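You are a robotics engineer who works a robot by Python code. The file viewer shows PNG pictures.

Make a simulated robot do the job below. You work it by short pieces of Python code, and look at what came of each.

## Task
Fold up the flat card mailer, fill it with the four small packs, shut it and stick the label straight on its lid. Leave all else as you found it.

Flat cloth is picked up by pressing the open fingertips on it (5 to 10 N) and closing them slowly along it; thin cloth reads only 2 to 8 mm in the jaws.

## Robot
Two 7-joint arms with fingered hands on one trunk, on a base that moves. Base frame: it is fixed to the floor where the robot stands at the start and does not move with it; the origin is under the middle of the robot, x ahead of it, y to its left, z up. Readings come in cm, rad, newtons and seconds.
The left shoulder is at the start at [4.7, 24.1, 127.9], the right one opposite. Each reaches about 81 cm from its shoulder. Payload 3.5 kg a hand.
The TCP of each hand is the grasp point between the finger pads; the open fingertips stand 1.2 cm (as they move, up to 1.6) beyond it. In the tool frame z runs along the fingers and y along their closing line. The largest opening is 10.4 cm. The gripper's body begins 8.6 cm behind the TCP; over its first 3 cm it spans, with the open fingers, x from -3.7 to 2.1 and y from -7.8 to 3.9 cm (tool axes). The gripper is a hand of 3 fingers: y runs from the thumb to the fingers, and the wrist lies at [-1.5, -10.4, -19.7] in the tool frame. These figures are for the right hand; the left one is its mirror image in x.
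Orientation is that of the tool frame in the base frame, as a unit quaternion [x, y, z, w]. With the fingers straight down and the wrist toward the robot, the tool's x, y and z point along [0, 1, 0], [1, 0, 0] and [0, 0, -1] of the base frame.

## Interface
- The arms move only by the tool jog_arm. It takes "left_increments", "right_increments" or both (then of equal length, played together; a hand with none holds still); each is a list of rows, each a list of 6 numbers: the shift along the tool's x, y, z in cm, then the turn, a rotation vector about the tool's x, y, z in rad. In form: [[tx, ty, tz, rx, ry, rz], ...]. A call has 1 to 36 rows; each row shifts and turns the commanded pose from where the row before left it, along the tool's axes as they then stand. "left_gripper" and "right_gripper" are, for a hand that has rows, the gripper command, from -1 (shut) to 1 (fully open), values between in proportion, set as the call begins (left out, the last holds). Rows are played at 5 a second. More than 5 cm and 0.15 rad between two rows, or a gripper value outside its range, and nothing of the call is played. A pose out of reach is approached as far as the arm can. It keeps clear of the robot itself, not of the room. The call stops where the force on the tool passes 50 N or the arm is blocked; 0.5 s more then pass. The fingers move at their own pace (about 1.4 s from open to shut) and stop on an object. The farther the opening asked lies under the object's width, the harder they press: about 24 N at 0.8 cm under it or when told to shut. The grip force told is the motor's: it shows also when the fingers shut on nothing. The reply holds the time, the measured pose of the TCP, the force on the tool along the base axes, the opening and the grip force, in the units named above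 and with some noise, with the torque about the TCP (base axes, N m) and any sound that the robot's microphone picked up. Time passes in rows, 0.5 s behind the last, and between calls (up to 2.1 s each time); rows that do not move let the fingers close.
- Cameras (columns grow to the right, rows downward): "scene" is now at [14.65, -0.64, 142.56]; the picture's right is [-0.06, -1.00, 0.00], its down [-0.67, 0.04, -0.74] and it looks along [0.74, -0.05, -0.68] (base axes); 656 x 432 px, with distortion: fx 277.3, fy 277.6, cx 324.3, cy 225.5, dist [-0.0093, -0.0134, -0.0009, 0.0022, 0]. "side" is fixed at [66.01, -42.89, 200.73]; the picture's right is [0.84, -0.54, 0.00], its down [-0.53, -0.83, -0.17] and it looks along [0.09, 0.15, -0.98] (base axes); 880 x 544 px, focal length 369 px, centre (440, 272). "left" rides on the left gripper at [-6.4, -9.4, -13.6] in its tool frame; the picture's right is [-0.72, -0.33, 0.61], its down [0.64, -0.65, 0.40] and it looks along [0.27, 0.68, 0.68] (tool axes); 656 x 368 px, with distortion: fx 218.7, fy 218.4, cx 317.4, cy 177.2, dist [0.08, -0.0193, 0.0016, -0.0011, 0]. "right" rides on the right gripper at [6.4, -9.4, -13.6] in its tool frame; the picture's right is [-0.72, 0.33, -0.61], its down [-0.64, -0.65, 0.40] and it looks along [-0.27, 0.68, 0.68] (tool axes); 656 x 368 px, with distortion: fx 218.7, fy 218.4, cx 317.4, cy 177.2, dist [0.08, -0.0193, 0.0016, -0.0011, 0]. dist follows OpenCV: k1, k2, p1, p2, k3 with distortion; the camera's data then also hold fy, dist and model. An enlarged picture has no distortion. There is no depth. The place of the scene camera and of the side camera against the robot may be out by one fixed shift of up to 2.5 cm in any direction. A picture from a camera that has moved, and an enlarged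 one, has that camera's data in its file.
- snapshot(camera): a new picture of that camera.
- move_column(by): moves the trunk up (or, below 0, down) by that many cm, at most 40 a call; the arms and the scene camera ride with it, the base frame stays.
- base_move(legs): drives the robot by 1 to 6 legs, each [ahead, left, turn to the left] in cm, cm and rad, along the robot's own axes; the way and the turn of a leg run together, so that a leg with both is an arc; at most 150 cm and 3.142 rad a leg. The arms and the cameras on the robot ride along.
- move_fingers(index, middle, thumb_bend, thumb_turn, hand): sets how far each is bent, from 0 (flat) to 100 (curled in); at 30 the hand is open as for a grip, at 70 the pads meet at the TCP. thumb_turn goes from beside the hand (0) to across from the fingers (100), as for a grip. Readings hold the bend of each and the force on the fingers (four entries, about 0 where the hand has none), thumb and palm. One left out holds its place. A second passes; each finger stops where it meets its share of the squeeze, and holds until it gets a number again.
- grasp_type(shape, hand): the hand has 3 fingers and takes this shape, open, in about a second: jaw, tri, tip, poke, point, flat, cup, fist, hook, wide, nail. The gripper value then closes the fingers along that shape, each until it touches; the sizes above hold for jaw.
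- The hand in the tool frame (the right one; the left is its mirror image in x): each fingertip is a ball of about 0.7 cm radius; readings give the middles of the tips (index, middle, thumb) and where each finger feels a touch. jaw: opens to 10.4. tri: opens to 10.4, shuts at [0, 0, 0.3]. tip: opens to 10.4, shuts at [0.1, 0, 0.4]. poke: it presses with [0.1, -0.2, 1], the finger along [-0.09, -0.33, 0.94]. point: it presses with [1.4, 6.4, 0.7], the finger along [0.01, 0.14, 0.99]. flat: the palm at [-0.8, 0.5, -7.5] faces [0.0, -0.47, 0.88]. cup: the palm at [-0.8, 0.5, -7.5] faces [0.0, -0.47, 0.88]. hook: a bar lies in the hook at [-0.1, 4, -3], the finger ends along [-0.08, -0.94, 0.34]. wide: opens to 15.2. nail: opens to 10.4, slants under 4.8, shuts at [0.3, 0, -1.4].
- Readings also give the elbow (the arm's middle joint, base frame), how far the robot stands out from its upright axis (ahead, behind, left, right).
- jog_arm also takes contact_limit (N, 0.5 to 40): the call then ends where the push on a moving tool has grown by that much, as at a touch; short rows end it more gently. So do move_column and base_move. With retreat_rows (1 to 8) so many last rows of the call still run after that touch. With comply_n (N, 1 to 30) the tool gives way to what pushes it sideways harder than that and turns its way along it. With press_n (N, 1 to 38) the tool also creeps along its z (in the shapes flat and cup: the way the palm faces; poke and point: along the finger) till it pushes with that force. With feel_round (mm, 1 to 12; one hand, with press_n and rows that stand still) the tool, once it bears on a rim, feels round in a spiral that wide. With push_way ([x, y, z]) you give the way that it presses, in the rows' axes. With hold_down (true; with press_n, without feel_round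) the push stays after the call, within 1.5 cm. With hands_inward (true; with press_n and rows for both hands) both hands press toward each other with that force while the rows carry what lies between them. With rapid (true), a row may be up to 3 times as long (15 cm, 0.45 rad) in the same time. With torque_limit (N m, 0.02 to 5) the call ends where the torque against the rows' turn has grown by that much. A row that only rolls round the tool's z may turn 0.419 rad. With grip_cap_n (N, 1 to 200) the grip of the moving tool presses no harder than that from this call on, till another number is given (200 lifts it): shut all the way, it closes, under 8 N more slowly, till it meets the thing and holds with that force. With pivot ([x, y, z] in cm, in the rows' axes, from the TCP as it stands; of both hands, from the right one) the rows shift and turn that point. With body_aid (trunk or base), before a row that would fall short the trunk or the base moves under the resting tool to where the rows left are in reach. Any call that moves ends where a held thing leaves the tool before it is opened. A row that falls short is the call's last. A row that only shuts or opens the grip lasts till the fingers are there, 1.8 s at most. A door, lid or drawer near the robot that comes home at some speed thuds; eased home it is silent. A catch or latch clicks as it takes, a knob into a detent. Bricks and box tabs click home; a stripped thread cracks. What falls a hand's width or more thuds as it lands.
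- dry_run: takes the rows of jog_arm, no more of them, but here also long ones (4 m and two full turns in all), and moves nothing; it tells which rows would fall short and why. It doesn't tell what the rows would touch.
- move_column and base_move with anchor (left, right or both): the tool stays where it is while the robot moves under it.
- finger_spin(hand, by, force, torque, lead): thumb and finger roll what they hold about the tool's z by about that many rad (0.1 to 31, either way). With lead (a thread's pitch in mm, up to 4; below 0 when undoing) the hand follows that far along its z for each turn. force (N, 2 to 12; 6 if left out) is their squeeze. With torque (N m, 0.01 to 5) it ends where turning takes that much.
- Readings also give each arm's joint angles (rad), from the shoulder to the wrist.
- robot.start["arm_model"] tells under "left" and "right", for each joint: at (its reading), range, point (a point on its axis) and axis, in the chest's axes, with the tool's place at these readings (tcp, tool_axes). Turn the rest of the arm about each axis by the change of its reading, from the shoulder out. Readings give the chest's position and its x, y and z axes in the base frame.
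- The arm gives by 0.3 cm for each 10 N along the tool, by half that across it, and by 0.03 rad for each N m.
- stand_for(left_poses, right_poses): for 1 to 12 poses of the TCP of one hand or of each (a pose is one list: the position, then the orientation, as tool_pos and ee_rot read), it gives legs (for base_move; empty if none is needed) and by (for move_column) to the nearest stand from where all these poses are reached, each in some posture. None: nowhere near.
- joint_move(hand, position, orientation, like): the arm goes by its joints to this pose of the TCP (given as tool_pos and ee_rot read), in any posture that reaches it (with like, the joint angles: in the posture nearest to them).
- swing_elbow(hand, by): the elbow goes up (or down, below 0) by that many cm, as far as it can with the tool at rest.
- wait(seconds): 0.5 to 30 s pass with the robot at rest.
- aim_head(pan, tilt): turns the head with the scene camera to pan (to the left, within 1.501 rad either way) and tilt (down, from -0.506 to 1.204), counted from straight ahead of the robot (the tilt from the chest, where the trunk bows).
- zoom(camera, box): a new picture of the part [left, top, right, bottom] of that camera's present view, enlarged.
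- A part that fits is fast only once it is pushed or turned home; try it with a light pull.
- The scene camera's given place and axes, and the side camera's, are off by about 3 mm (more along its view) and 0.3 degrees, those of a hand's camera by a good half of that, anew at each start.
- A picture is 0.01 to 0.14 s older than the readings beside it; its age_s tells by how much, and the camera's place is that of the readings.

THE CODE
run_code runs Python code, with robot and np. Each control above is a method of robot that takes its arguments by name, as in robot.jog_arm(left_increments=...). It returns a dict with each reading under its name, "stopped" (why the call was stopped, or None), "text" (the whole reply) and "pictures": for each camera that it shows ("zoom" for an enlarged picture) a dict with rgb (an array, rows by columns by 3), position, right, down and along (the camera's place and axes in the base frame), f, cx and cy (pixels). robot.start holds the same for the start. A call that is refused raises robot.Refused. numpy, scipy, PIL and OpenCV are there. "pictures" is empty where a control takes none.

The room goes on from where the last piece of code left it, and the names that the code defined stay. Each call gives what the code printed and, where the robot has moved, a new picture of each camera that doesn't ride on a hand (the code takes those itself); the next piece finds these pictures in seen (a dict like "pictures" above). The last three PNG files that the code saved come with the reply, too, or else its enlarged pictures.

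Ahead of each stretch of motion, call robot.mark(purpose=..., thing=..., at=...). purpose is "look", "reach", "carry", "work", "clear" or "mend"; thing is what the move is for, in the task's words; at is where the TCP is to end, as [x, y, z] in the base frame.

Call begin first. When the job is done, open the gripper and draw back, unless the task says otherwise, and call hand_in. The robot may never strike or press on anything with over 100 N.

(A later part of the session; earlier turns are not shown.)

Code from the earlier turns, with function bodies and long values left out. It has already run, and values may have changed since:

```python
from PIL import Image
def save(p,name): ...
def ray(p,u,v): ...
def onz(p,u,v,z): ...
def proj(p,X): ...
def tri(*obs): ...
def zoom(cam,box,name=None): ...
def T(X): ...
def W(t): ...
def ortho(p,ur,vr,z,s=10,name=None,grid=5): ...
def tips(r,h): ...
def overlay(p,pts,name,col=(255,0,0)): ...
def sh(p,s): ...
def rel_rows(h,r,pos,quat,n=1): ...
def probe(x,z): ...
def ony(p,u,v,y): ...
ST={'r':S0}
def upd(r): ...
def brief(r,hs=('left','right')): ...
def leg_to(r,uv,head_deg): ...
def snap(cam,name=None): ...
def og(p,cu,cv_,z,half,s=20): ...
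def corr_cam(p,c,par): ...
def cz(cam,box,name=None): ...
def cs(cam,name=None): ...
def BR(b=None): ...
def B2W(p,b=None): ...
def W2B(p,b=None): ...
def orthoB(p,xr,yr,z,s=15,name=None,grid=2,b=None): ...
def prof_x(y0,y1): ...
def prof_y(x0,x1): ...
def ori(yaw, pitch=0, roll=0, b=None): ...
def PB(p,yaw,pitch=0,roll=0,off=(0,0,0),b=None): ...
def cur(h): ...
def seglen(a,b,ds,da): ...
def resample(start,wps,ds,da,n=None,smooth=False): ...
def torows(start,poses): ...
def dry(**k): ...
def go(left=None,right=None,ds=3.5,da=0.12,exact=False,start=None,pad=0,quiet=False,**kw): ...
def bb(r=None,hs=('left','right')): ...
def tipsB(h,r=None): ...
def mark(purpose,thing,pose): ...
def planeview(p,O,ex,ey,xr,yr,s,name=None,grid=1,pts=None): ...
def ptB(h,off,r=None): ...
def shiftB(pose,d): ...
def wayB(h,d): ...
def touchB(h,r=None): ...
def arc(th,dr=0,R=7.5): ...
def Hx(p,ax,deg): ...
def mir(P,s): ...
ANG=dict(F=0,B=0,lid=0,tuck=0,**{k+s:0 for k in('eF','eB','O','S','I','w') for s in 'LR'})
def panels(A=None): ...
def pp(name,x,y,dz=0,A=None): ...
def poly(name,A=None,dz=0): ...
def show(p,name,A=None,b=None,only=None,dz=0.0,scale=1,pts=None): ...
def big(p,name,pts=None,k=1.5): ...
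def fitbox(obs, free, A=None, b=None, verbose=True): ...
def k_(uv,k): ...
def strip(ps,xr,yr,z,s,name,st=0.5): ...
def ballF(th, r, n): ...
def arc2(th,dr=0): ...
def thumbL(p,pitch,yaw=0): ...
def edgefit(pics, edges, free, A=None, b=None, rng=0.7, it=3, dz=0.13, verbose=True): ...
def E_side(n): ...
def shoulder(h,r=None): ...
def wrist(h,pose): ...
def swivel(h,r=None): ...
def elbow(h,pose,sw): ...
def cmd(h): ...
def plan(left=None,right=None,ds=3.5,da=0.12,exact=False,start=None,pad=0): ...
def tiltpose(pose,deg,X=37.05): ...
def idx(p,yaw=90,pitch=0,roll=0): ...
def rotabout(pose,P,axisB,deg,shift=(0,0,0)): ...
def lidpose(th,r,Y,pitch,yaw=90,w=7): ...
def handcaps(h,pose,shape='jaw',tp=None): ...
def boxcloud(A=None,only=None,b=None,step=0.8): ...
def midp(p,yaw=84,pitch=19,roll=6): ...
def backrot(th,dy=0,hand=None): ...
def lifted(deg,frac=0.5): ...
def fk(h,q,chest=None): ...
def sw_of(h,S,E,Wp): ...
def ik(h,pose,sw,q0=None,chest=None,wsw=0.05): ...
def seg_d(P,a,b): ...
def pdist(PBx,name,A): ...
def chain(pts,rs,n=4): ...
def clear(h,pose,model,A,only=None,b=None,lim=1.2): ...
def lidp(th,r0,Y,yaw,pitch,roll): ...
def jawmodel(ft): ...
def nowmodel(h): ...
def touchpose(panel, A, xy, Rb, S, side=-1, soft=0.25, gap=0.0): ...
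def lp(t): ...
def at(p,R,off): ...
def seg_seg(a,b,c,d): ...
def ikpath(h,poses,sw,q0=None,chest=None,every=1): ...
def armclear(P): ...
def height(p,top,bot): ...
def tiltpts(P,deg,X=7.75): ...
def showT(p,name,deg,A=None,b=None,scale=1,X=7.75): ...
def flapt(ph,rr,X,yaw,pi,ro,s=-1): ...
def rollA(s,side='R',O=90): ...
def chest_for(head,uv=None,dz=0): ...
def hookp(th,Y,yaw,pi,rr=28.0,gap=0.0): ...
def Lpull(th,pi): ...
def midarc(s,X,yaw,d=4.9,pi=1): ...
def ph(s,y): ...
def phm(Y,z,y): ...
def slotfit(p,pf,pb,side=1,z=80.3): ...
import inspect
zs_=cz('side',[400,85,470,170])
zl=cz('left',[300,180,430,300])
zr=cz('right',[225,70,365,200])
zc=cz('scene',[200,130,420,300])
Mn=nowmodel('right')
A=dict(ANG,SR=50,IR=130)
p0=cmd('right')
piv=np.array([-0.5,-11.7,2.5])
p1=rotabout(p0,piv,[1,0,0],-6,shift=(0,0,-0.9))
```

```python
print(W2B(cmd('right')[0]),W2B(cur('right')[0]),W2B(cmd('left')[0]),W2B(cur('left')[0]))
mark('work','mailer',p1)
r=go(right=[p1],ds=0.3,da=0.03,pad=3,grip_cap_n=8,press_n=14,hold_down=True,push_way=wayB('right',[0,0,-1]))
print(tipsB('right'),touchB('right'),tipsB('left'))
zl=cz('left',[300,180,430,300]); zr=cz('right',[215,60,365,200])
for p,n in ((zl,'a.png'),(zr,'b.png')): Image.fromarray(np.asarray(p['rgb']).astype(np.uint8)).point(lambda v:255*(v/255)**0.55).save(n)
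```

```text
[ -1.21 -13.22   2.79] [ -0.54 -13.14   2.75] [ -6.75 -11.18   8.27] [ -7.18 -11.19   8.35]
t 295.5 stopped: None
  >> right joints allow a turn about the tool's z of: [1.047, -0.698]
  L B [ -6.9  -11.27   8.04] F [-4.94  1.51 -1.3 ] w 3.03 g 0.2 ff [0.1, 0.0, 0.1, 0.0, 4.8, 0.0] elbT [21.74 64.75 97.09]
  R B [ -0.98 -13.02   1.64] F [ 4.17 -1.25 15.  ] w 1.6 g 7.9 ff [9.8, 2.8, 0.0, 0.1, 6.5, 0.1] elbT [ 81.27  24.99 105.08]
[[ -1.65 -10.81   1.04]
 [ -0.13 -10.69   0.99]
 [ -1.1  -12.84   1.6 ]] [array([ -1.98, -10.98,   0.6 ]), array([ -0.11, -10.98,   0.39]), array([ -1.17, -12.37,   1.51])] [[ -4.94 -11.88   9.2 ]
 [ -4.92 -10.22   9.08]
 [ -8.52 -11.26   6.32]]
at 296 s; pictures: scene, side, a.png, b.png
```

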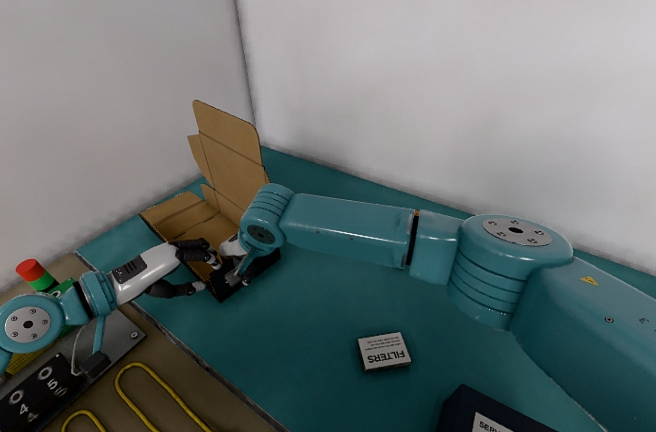

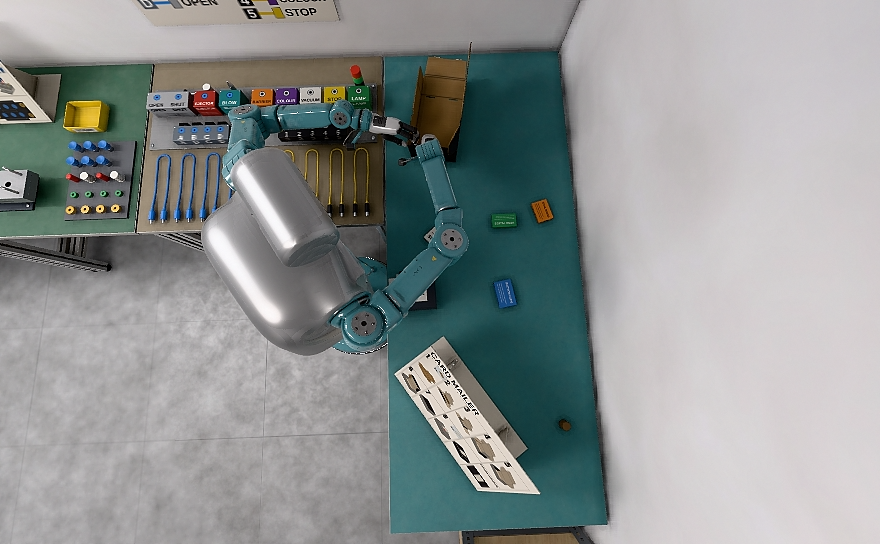

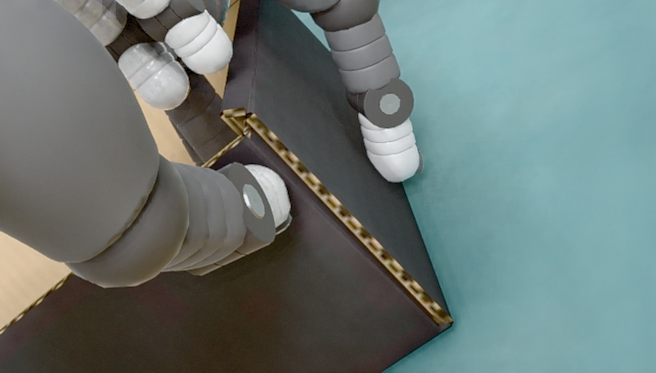

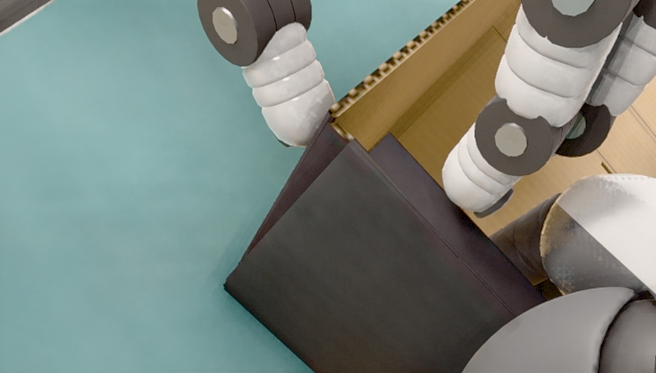

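```python
def sph(h,pose,model):
    m=np.array([-1 if h=='left' else 1,1,1]); o=[];n=[]
    for part,S in model.items():
        P=W2B(pose[0]+pose[1].apply(S[:,:3]*m))
        for i in range(len(S)): o.append([*P[i],S[i,3]]); n.append(f'{part}{i}')
    return np.array(o),n
def handgap(pl,pr,ml=None,mr=None,k=3):
    a,na=sph('left',pl,ml or nowmodel('left')); b,nb=sph('right',pr,mr or nowmodel('right'))
    D=np.linalg.norm(a[:,None,:3]-b[None,:,:3],axis=2)-a[:,None,3]-b[None,:,3]
    idx=np.dstack(np.unravel_index(np.argsort(D.ravel()),D.shape))[0][:k]
    return ' '.join(f'L{na[i]}/R{nb[j]}:{D[i,j]:.2f}' for i,j in idx)
for dx in (0,0.6,1.2): print(dx,handgap(shiftB(cur('left'),[dx,0,0]),cur('right')))
zs_=cz('side',[400,85,470,170]); show(zs_,'a.png',dict(ANG,SR=50,IR=130),only=['F','B','OR','SR','base'])
print(W2B(cmd('left')[0]),W2B(cur('left')[0]))
```

```text
0 Lmiddle1/Rbody0:0.95 Lmiddle2/Rbody0:0.95 Lmiddle0/Rindex8:0.97
0.6 Lmiddle1/Rbody0:0.38 Lmiddle2/Rbody0:0.40 Lmiddle0/Rindex8:0.41
1.2 Lmiddle1/Rbody0:-0.18 Lmiddle2/Rbody0:-0.14 Lmiddle0/Rindex8:-0.11
[ -6.75 -11.18   8.28] [ -6.9  -11.27   8.04]
at 296 s; pictures: scene, side, a.png
```

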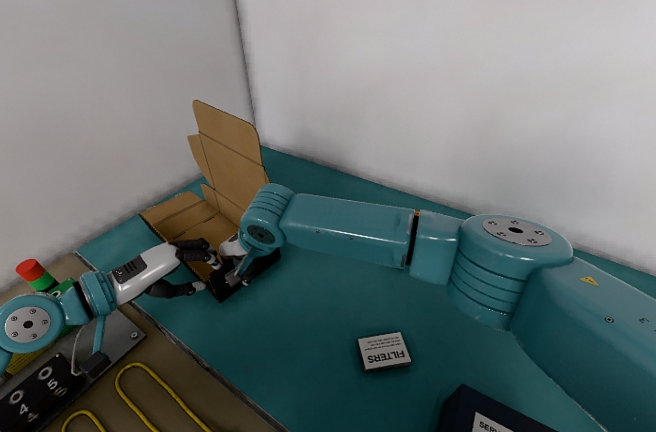

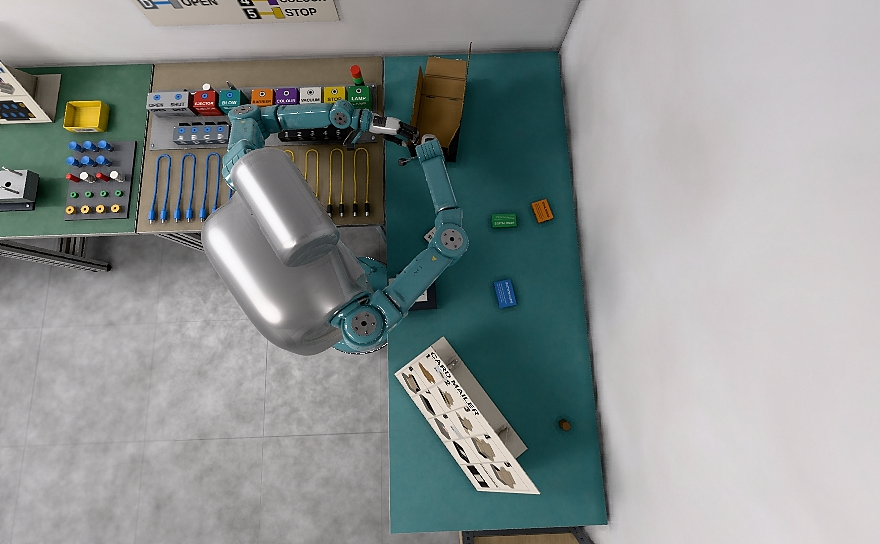

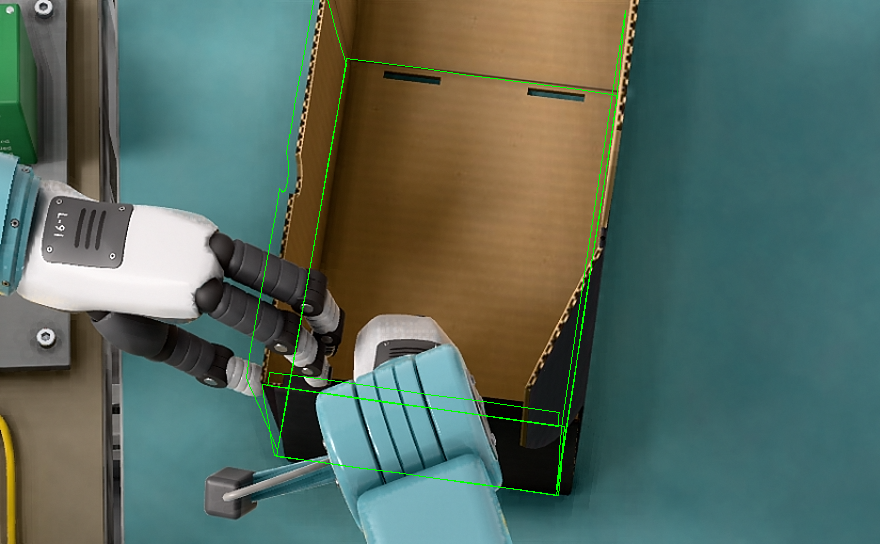

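```python
BOX=slotfit(zs_,(412,78),(556,94.5))
p0=cmd('left'); th=tipsB('left')[2]
p1=rotabout(p0,th,[0,1,0],-5,shift=(1.2,0,0))
print(handgap(p1,cur('right')))
mark('work','mailer front wall',p1)
r=go(left=[p1],ds=0.3,da=0.03,contact_limit=11)
print(tipsB('right'),tipsB('left'),touchB('left'))
def look2(bl=[300,180,430,300],br=[215,60,365,200],bs=[400,85,470,170]):
    global zl,zr,zs_
    zl=cz('left',bl); zr=cz('right',br); zs_=cz('side',bs)
    for p,n in ((zl,'a.png'),(zr,'b.png')): Image.fromarray(np.asarray(p['rgb']).astype(np.uint8)).point(lambda v:255*(v/255)**0.55).save(n)
    Image.fromarray(np.asarray(zs_['rgb']).astype(np.uint8)).save('c.png')
look2()
```

```text
len 8.1 u,v,a [78.85 73.54] -7.32
Lindex0/Rbody0:-0.05 Lmiddle0/Rindex8:0.03 Lmiddle1/Rbody0:0.06
t 296.8 stopped: None
  >> left joints allow a turn about the tool's z of: [4.538, 0.0]
  L B [ -6.82 -10.93   8.31] F [-6.9  -0.98 -0.4 ] w 2.99 g 0.1 ff [0.0, 0.1, 0.1, 0.1, 8.2, 0.1] elbT [22.54 62.81 94.84]
  R B [ -1.78 -12.89   1.64] F [ 5.94 -1.92 14.4 ] w 1.57 g 7.8 ff [11.0, 3.5, 0.0, 0.0, 5.7, 0.0] elbT [ 81.27  24.99 105.08]
[[ -2.4  -10.66   1.04]
 [ -0.91 -10.68   1.03]
 [ -1.91 -12.71   1.6 ]] [[ -4.98 -11.59   9.63]
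 [ -4.9   -9.93   9.52]
 [ -8.4  -10.92   6.45]] [None, None, array([ -7.75, -10.95,   6.45])]
at 297 s; pictures: scene, side, a.png, b.png, c.png
```

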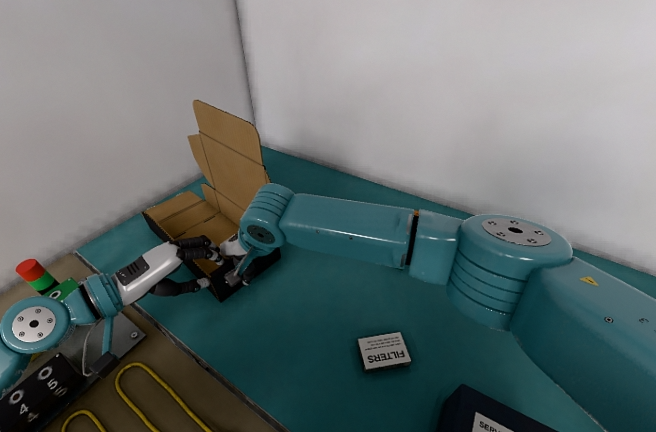

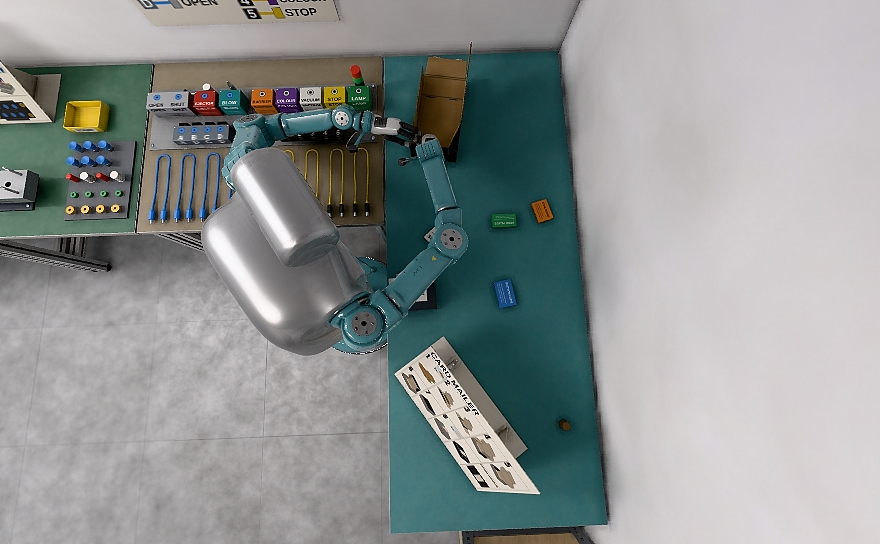

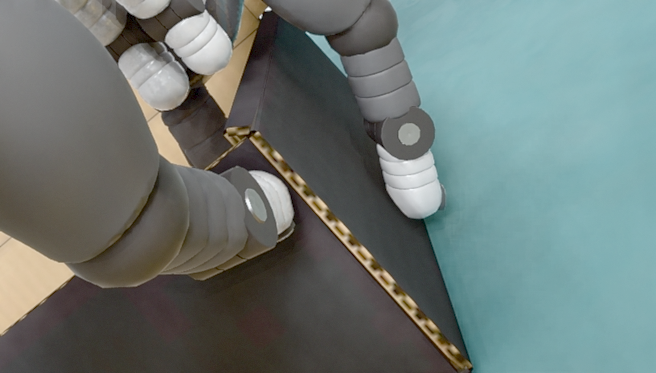

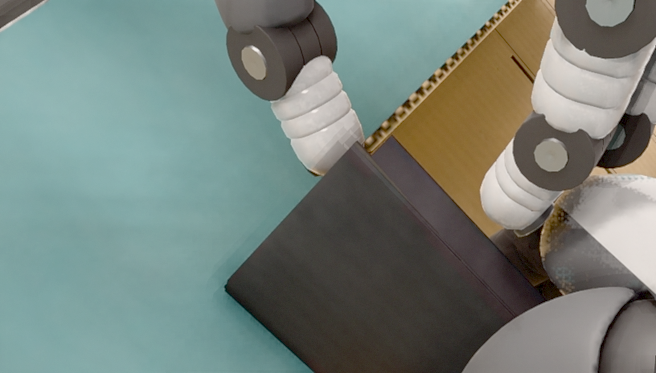

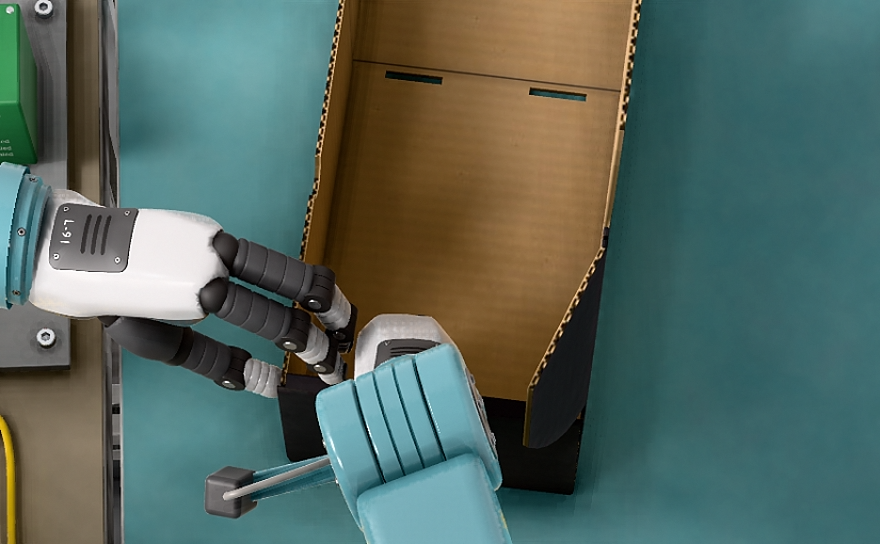

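```python
p0=cmd('left'); p1=shiftB(p0,[-0.2,-0.1,-0.7])
mark('work','mailer right wall tabs',shiftB(p1,[0,0,-0.6]))
r=go(left=[p1],ds=0.35,pad=5,press_n=20,push_way=wayB('left',[0,0,-1]))
print(tipsB('right'),tipsB('left'),touchB('left'))
look2()
```

```text
t 298.9 stopped: None
  >> left joints allow a turn about the tool's z of: [4.712, 0.0]
  L B [ -6.98 -11.04   6.83] F [-8.49  0.3  16.5 ] w 3.26 g 0.0 ff [15.8, 0.0, 0.1, 0.0, 3.0, 0.1] elbT [22.58 61.54 92.83]
  R B [ -1.78 -12.91   1.65] F [ 5.77 -0.63 14.7 ] w 1.57 g 7.7 ff [13.5, 3.6, 0.0, 0.1, 5.2, 0.0] elbT [ 81.18  24.99 104.98]
[[ -2.41 -10.69   1.04]
 [ -0.86 -10.57   1.01]
 [ -1.9  -12.73   1.61]] [[ -4.88 -11.6    8.42]
 [ -5.1  -10.04   8.1 ]
 [ -8.5  -11.03   4.92]] [array([ -4.37, -11.42,   8.04]), None, array([ -7.76, -11.04,   4.8 ])]
at 299 s; pictures: scene, side, a.png, b.png, c.png
```

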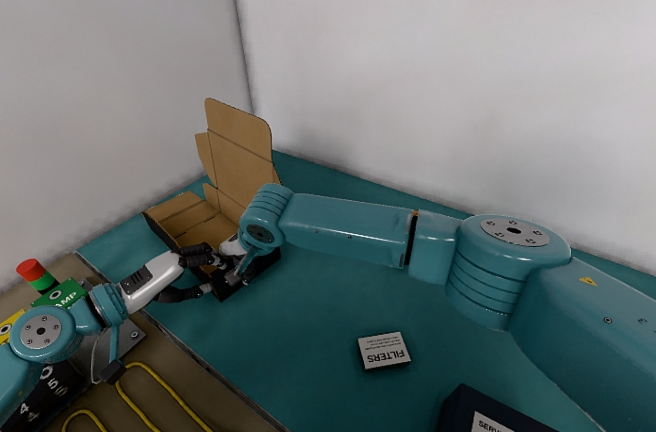

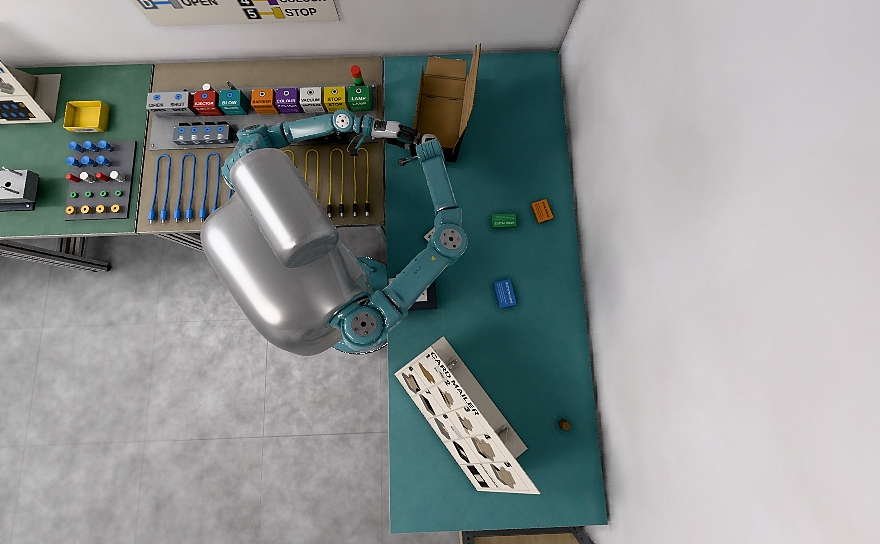

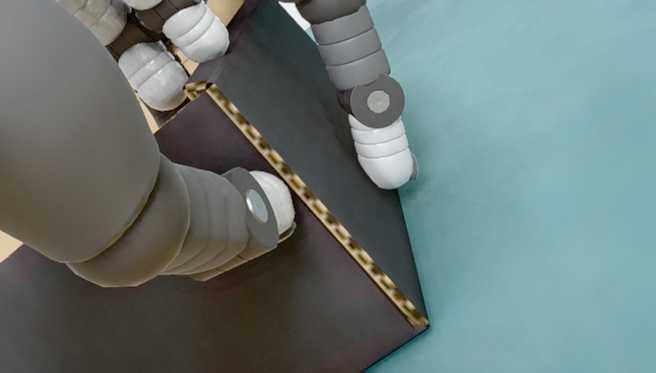

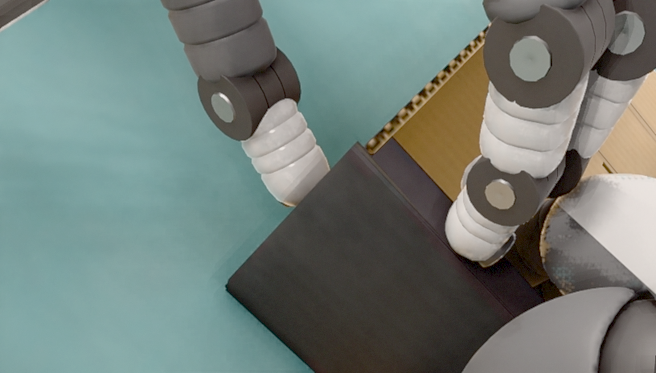

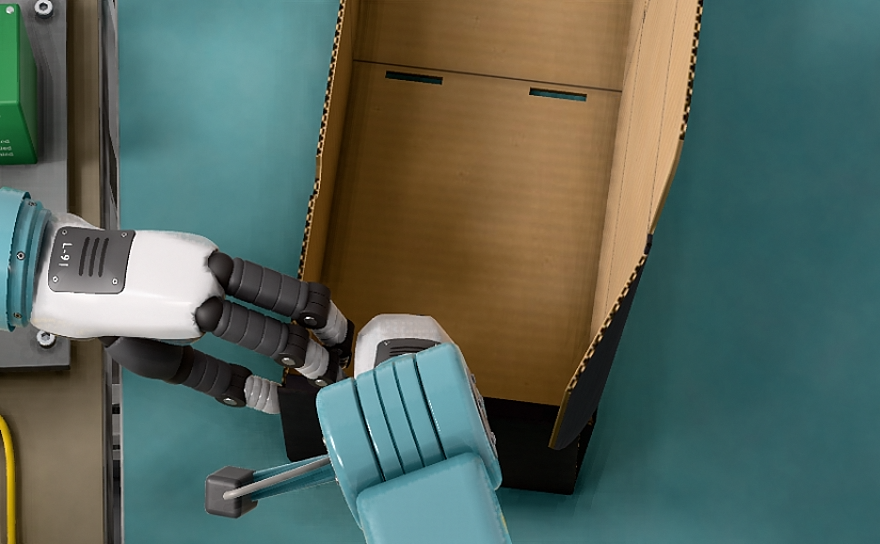

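```python
BOX=slotfit(zs_,(413.5,77.5),(558,94.5))
zl=cz('left',[325,195,365,228]); 
I=Image.fromarray(np.asarray(zl['rgb']).astype(np.uint8)).point(lambda v:255*(v/255)**0.55); I.save('a.png')
zc=cz('scene',[130,85,310,310]); 
show(zs_,'c.png',dict(ANG,F=90,B=84,SR=65,IR=115),only=['F','B','OR','SR','base','lid','tuck','wR'])
show(zc,'b.png',dict(ANG,F=90,B=84,SR=65,IR=115),only=['F','B','OR','SR','base','lid','tuck','wR'],scale=1.5)
print(ST['r']['text'])
```

```text
len 8.13 u,v,a [78.91 73.56] -7.51
time_s: 298.9
left_tool_pos: [93.67, 15.11, 86.83]
left_ee_rot: [0.84, 0.375, 0.163, 0.357]
left_wrist_force: [-6.3, 5.7, 16.5]
left_mean force: [-8.46, 6.7, 15.09]
left_torque: [-0.31, -0.28, -0.01]
left_gripper_width: 3.26
left_grasp_force: 0.0
left_shape: jaw
left_bend: [55.0, 58.0, 58.0, 100.0]
left_finger forces: [15.8, 0.0, 0.1, 0.0, 3.0, 0.1]
left_fingertips: [[-0.49, 2.61, 0.42], [1.06, 2.19, 0.46], [-0.04, -2.43, 0.22]]
left_touch: [[-0.3, 2.69, 1.05], -, [-0.03, -2.0, 0.84]]
left_joint angles: [0.297, 0.84, -0.346, 1.916, 1.848, -0.384, -1.035]
left_elbow: [52.33, 39.47, 92.83]
right_tool_pos: [96.44, 10.33, 81.65]
right_ee_rot: [0.31, 0.95, -0.041, -0.016]
right_wrist_force: [4.0, -4.2, 14.7]
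right_mean force: [4.75, -3.07, 13.49]
right_still pressing with: 14
right_torque: [0.29, -0.19, -0.1]
right_gripper_width: 1.57
right_grasp_force: 7.7
right_shape: jaw
right_bend: [58.0, 58.0, 75.0, 100.0]
right_finger forces: [13.5, 3.6, 0.0, 0.1, 5.2, 0.0]
right_fingertips: [[0.47, 2.3, 0.41], [-1.08, 2.31, 0.43], [0.11, 0.19, 0.02]]
right_touch: [[0.77, 2.2, 1.02], [-0.94, 1.99, 0.95], [0.09, 0.66, -0.01]]
right_joint angles: [1.489, -0.073, -1.536, 1.089, 1.107, -0.967, 0.389]
right_elbow: [81.76, -23.01, 104.98]
left joints allow a turn about the tool's z of: [4.712, 0.0]
trunk travel left (down, up): [-22.8, 52.6]
robot x, y, heading: [42.37, -7.67, 0.085]
stands out: [60.9, 24.0, 53.5, 29.7]
chest position: [49.25, -7.12, 113.32]
chest axes: [[0.978, 0.0873, -0.1897], [-0.0889, 0.996, 0.0004], [0.1889, 0.0165, 0.9818]]
head pan, tilt: [-0.063, 0.742]
at 299 s; pictures: a.png, c.png, b.png
```

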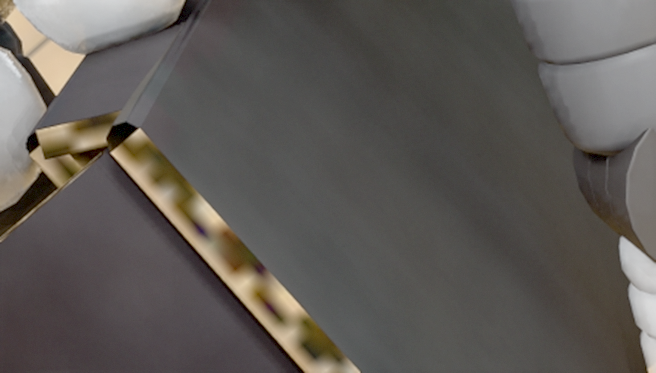

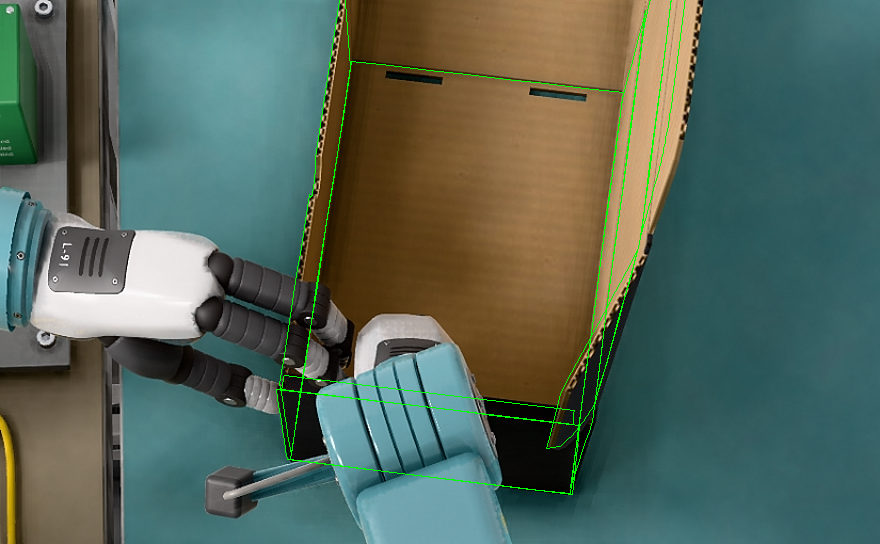

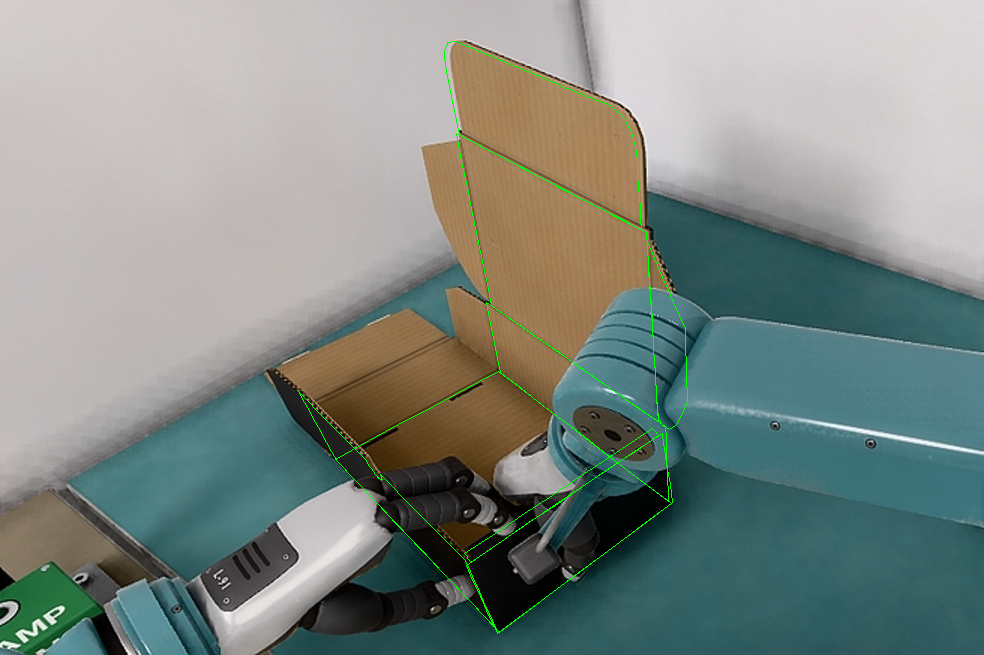

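```python
def onX(p,px,py,X):
    d=ray(p,px,py); o=W2B(p['position']); d=BR().inv().apply(d); return o+d*(X-o[0])/d[0]
for n,px,X in (('spine top outer',(118,112),-7.5),('spine top inner',(35,129),-7.45),('spine under inner',(45,158),-7.45),('spine under outer',(108,145),-7.5),('outer top out',(140,128),-7.8),('outer top in',(109,152),-7.8),('outer low out',(359,372),-7.8),('outer low in',(305,372),-7.8),('front top',(0,241),-7.8),('front top2',(103,152),-7.8),('inner top in',(30,153),-7.45),('inner low in',(56,187),-7.45)):
    print(n,onX(zl,*px,X).round(2))
print(W2B(zl['position']))
zr=cz('right',[255,95,315,150]); Image.fromarray(np.asarray(zr['rgb']).astype(np.uint8)).point(lambda v:255*(v/255)**0.5).save('b.png')
zl2=cz('left',[340,160,400,215]); Image.fromarray(np.asarray(zl2['rgb']).astype(np.uint8)).point(lambda v:255*(v/255)**0.5).save('a.png')
z3=cz('side',[440,135,470,165]); Image.fromarray(np.asarray(z3['rgb']).astype(np.uint8)).point(lambda v:255*(v/255)**0.5).save('c.png')
```

```text
spine top outer [[ -7.5   -0.92  25.34]
 [-23.24 -16.93   9.24]]
spine top inner [[ -7.45  -0.87  25.39]
 [-23.25 -16.92   9.24]]
spine under inner [[ -7.45  -0.87  25.39]
 [-23.25 -16.92   9.24]]
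spine under outer [[ -7.5   -0.92  25.34]
 [-23.25 -16.92   9.24]]
outer top out [[ -7.8   -1.22  25.04]
 [-23.25 -16.93   9.24]]
outer top in [[ -7.8   -1.22  25.04]
 [-23.25 -16.93   9.24]]
outer low out [[ -7.8   -1.22  25.04]
 [-23.26 -16.93   9.22]]
outer low in [[ -7.8   -1.22  25.04]
 [-23.26 -16.93   9.22]]
front top [[ -7.8   -1.22  25.04]
 [-23.26 -16.91   9.24]]
front top2 [[ -7.8   -1.22  25.04]
 [-23.25 -16.92   9.24]]
inner top in [[ -7.45  -0.87  25.39]
 [-23.25 -16.92   9.24]]
inner low in [[ -7.45  -0.87  25.39]
 [-23.25 -16.92   9.24]]
[-23.58 -17.     9.26]
at 299 s; pictures: b.png, a.png, c.png
```

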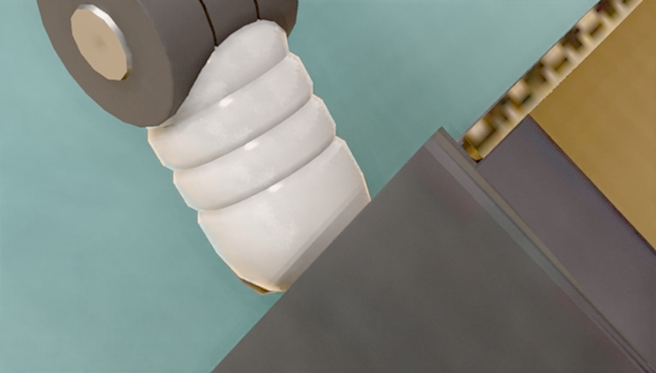

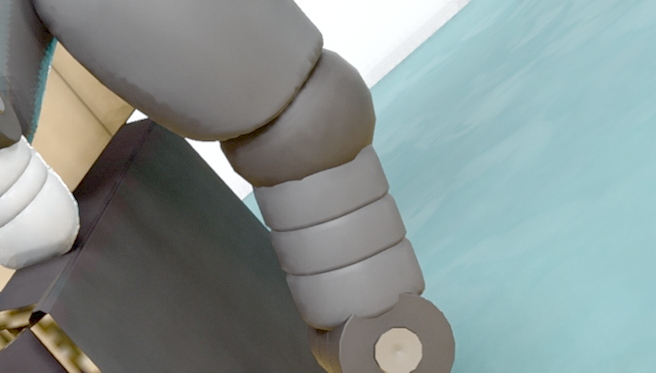

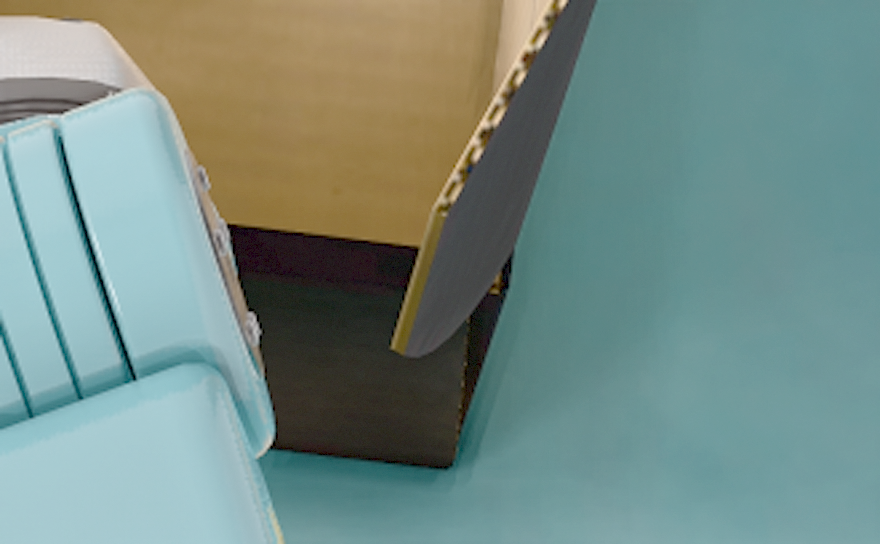

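```python
def onX(p,px,py,X,ax=0):
    o,d=ray(p,px,py); o=W2B(o); d=BR().inv().apply(d); return o+d*(X-o[ax])/d[ax]
for n,px,X in (('spine top outer',(118,112),-7.5),('spine top inner',(35,129),-7.45),('spine under inner',(45,158),-7.45),('spine under outer',(108,145),-7.5),('outer top out',(140,128),-7.8),('outer top in',(109,152),-7.8),('outer low out',(359,372),-7.8),('outer low in',(305,372),-7.8),('front top',(0,241),-7.8),('front top2',(103,152),-7.8),('inner top in',(30,153),-7.45),('inner low in',(56,187),-7.45)):
    print(n,onX(zl,*px,X).round(2))
for px in ((453,467),(470,318),(505,295)): print(px,W2B(onz(z3,*px,80.1)).round(2),W2B(onz(z3,*px,87.5)).round(2))
```

```text
spine top outer [ -7.5  -11.95   7.72]
spine top inner [ -7.45 -11.41   7.99]
spine under inner [ -7.45 -11.32   7.79]
spine under outer [ -7.5  -11.74   7.59]
outer top out [ -7.8  -12.08   7.57]
outer top in [ -7.8  -11.81   7.58]
outer low out [ -7.8  -12.1    5.42]
outer low in [ -7.8  -11.82   5.64]
front top [ -7.8  -10.81   7.6 ]
front top2 [ -7.8  -11.78   7.61]
inner top in [ -7.45 -11.27   7.89]
inner low in [ -7.45 -11.24   7.6 ]
(453, 467) [  7.81 -12.05   0.1 ] [  7.95 -15.76   7.5 ]
(470, 318) [ 7.75 -8.56  0.1 ] [  7.9  -12.49   7.5 ]
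(505, 295) [ 8.44 -7.92  0.1 ] [  8.54 -11.89   7.5 ]
at 299 s; pictures: none, as the robot has not moved
```

```python
p0=cmd('right'); print(W2B(p0[0]),W2B(cur('right')[0]))
pc=cur('right'); z_t=W2B(pc[0])[2]+0.35
d0=z_t-W2B(p0[0])[2]
p1=shiftB(p0,[0.25,0,d0+0.15]); p2=shiftB(p0,[0.25,0,d0-0.1])
mark('work','mailer right inner wall',p2)
r=go(right=[p1,p2],exact=True,pad=2,grip_cap_n=22)
print(tipsB('right'),touchB('right'),tipsB('left'))
look2(bl=[315,180,385,235])
```

```text
[ -1.91 -13.21   0.86] [ -1.79 -12.94   1.65]
t 300.2 stopped: None
  >> right joints allow a turn about the tool's z of: [1.047, -0.698]
  L B [ -6.95 -11.1    6.78] F [-8.46 -1.93 16.2 ] w 3.32 g 5.2 ff [17.0, 0.0, 0.1, 0.1, 2.4, 0.0] elbT [22.61 61.13 92.57]
  R B [ -1.5  -13.09   1.83] F [2.83 1.61 0.  ] w 1.33 g 22.4 ff [14.5, 7.1, 0.0, 0.0, 16.6, 0.0] elbT [ 81.31  24.66 104.87]
[[ -2.18 -10.79   1.21]
 [ -0.56 -10.65   1.03]
 [ -1.73 -12.57   1.95]] [array([ -2.3 , -11.11,   0.94]), array([ -0.58, -11.18,   1.02]), array([ -1.84, -12.12,   1.81])] [[ -4.85 -11.65   8.38]
 [ -5.17 -10.     7.97]
 [ -8.4  -11.12   4.91]]
at 300 s; pictures: scene, side, a.png, b.png, c.png
```

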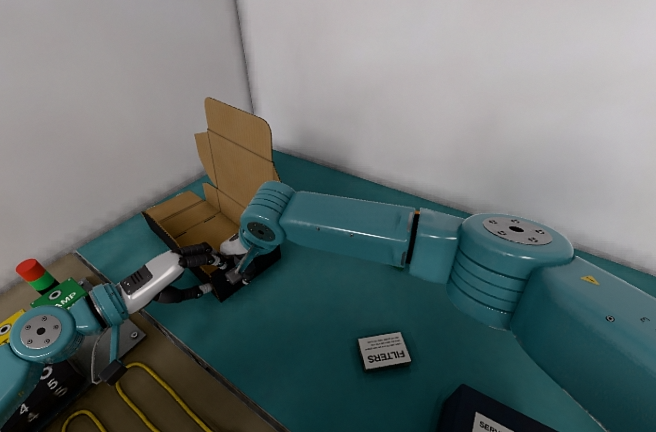

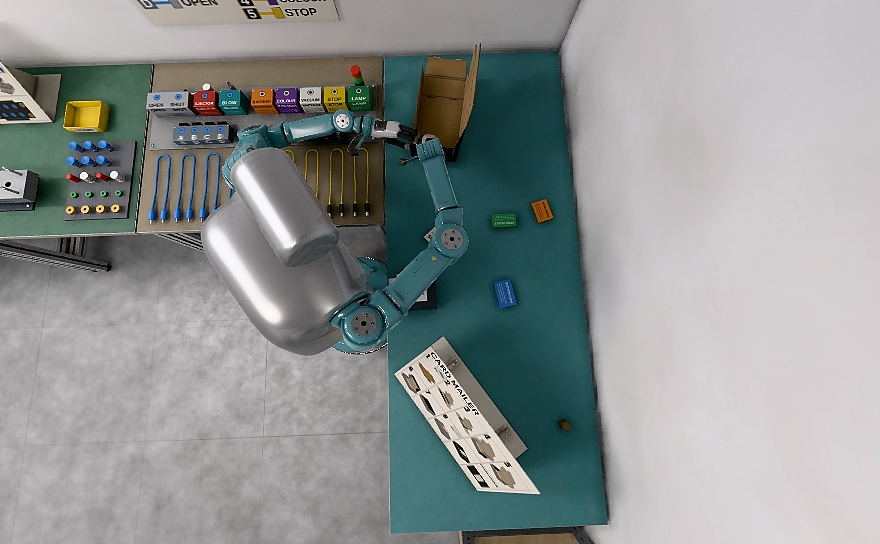

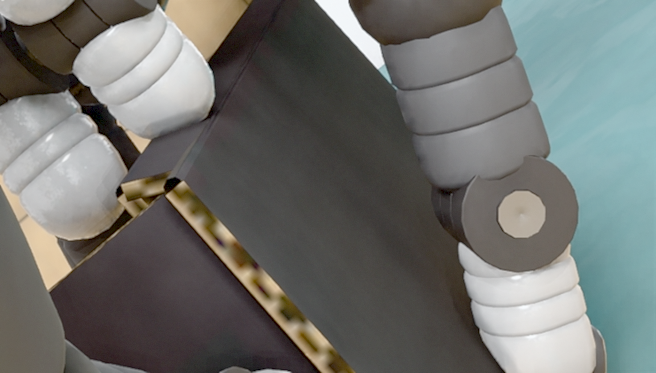

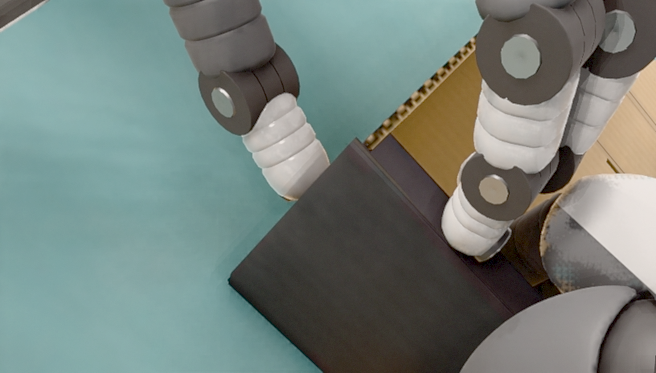

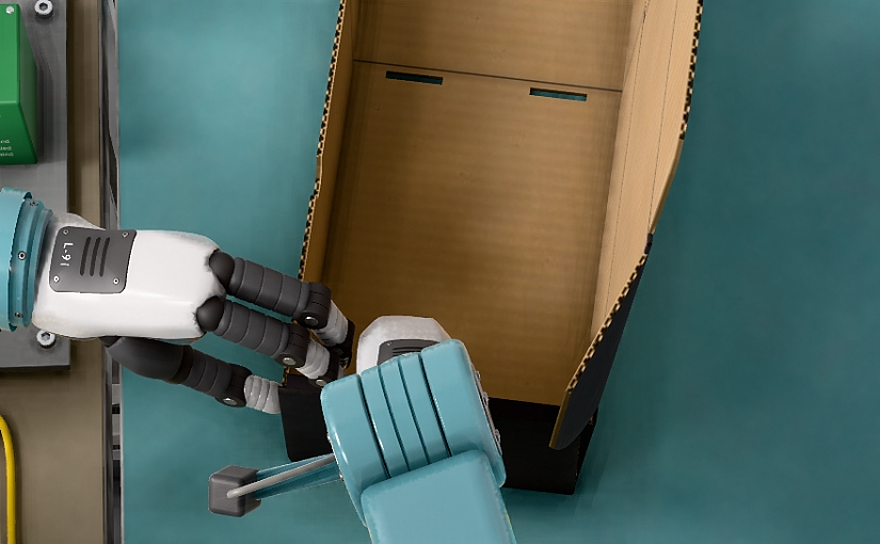

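```python
mark('work','mailer right wall tabs',cur('left'))
r=upd(robot.jog_arm(right_increments=[[0]*6],grip_cap_n=5)); bb(r,hs=('right',))
r=upd(robot.jog_arm(left_increments=[[0]*6]*8,press_n=32,push_way=wayB('left',[-0.15,0,-1]),hold_down=True)); bb(r)
print(tipsB('right'),touchB('right'),tipsB('left'))
look2(bl=[315,170,385,225])
```

```text
t 300.9 stopped: None
  >> right joints allow a turn about the tool's z of: [1.047, -0.698]
  R B [ -1.51 -13.11   1.77] F [2.8  3.03 0.3 ] w 1.43 g 6.5 ff [4.2, 2.5, 0.0, 0.0, 3.7, 0.0] elbT [ 81.31  24.66 104.87]
t 302.7 stopped: stopped in row 7 (left hand): the held thing left the tool; the commanded pose is now the measured one
  >> left joints allow a turn about the tool's z of: [4.712, -0.175]
  >> stopped in row 7 (left hand): the held thing left the tool; the commanded pose is now the measured one
  L B [ -7.08 -11.21   6.41] F [ 0.12 -2.    9.5 ] w 3.47 g 5.2 ff [9.6, 0.0, 0.0, 0.1, 1.6, 0.0] elbT [22.87 59.19 91.25]
  R B [ -1.45 -13.12   1.83] F [-0.87  1.49  0.1 ] w 1.44 g 4.9 ff [2.1, 1.2, 0.1, 0.1, 1.2, 0.1] elbT [ 81.24  24.8  105.22]
[[ -2.28 -10.82   1.2 ]
 [ -0.53 -10.74   1.14]
 [ -1.56 -12.93   1.68]] [array([ -2.25, -11.38,   1.08]), array([ -0.58, -11.29,   1.03]), array([ -1.67, -12.26,   1.78])] [[ -4.69 -11.83   8.4 ]
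 [ -5.54 -10.18   7.69]
 [ -8.18 -11.16   4.79]]
at 303 s; pictures: scene, side, a.png, b.png, c.png
```

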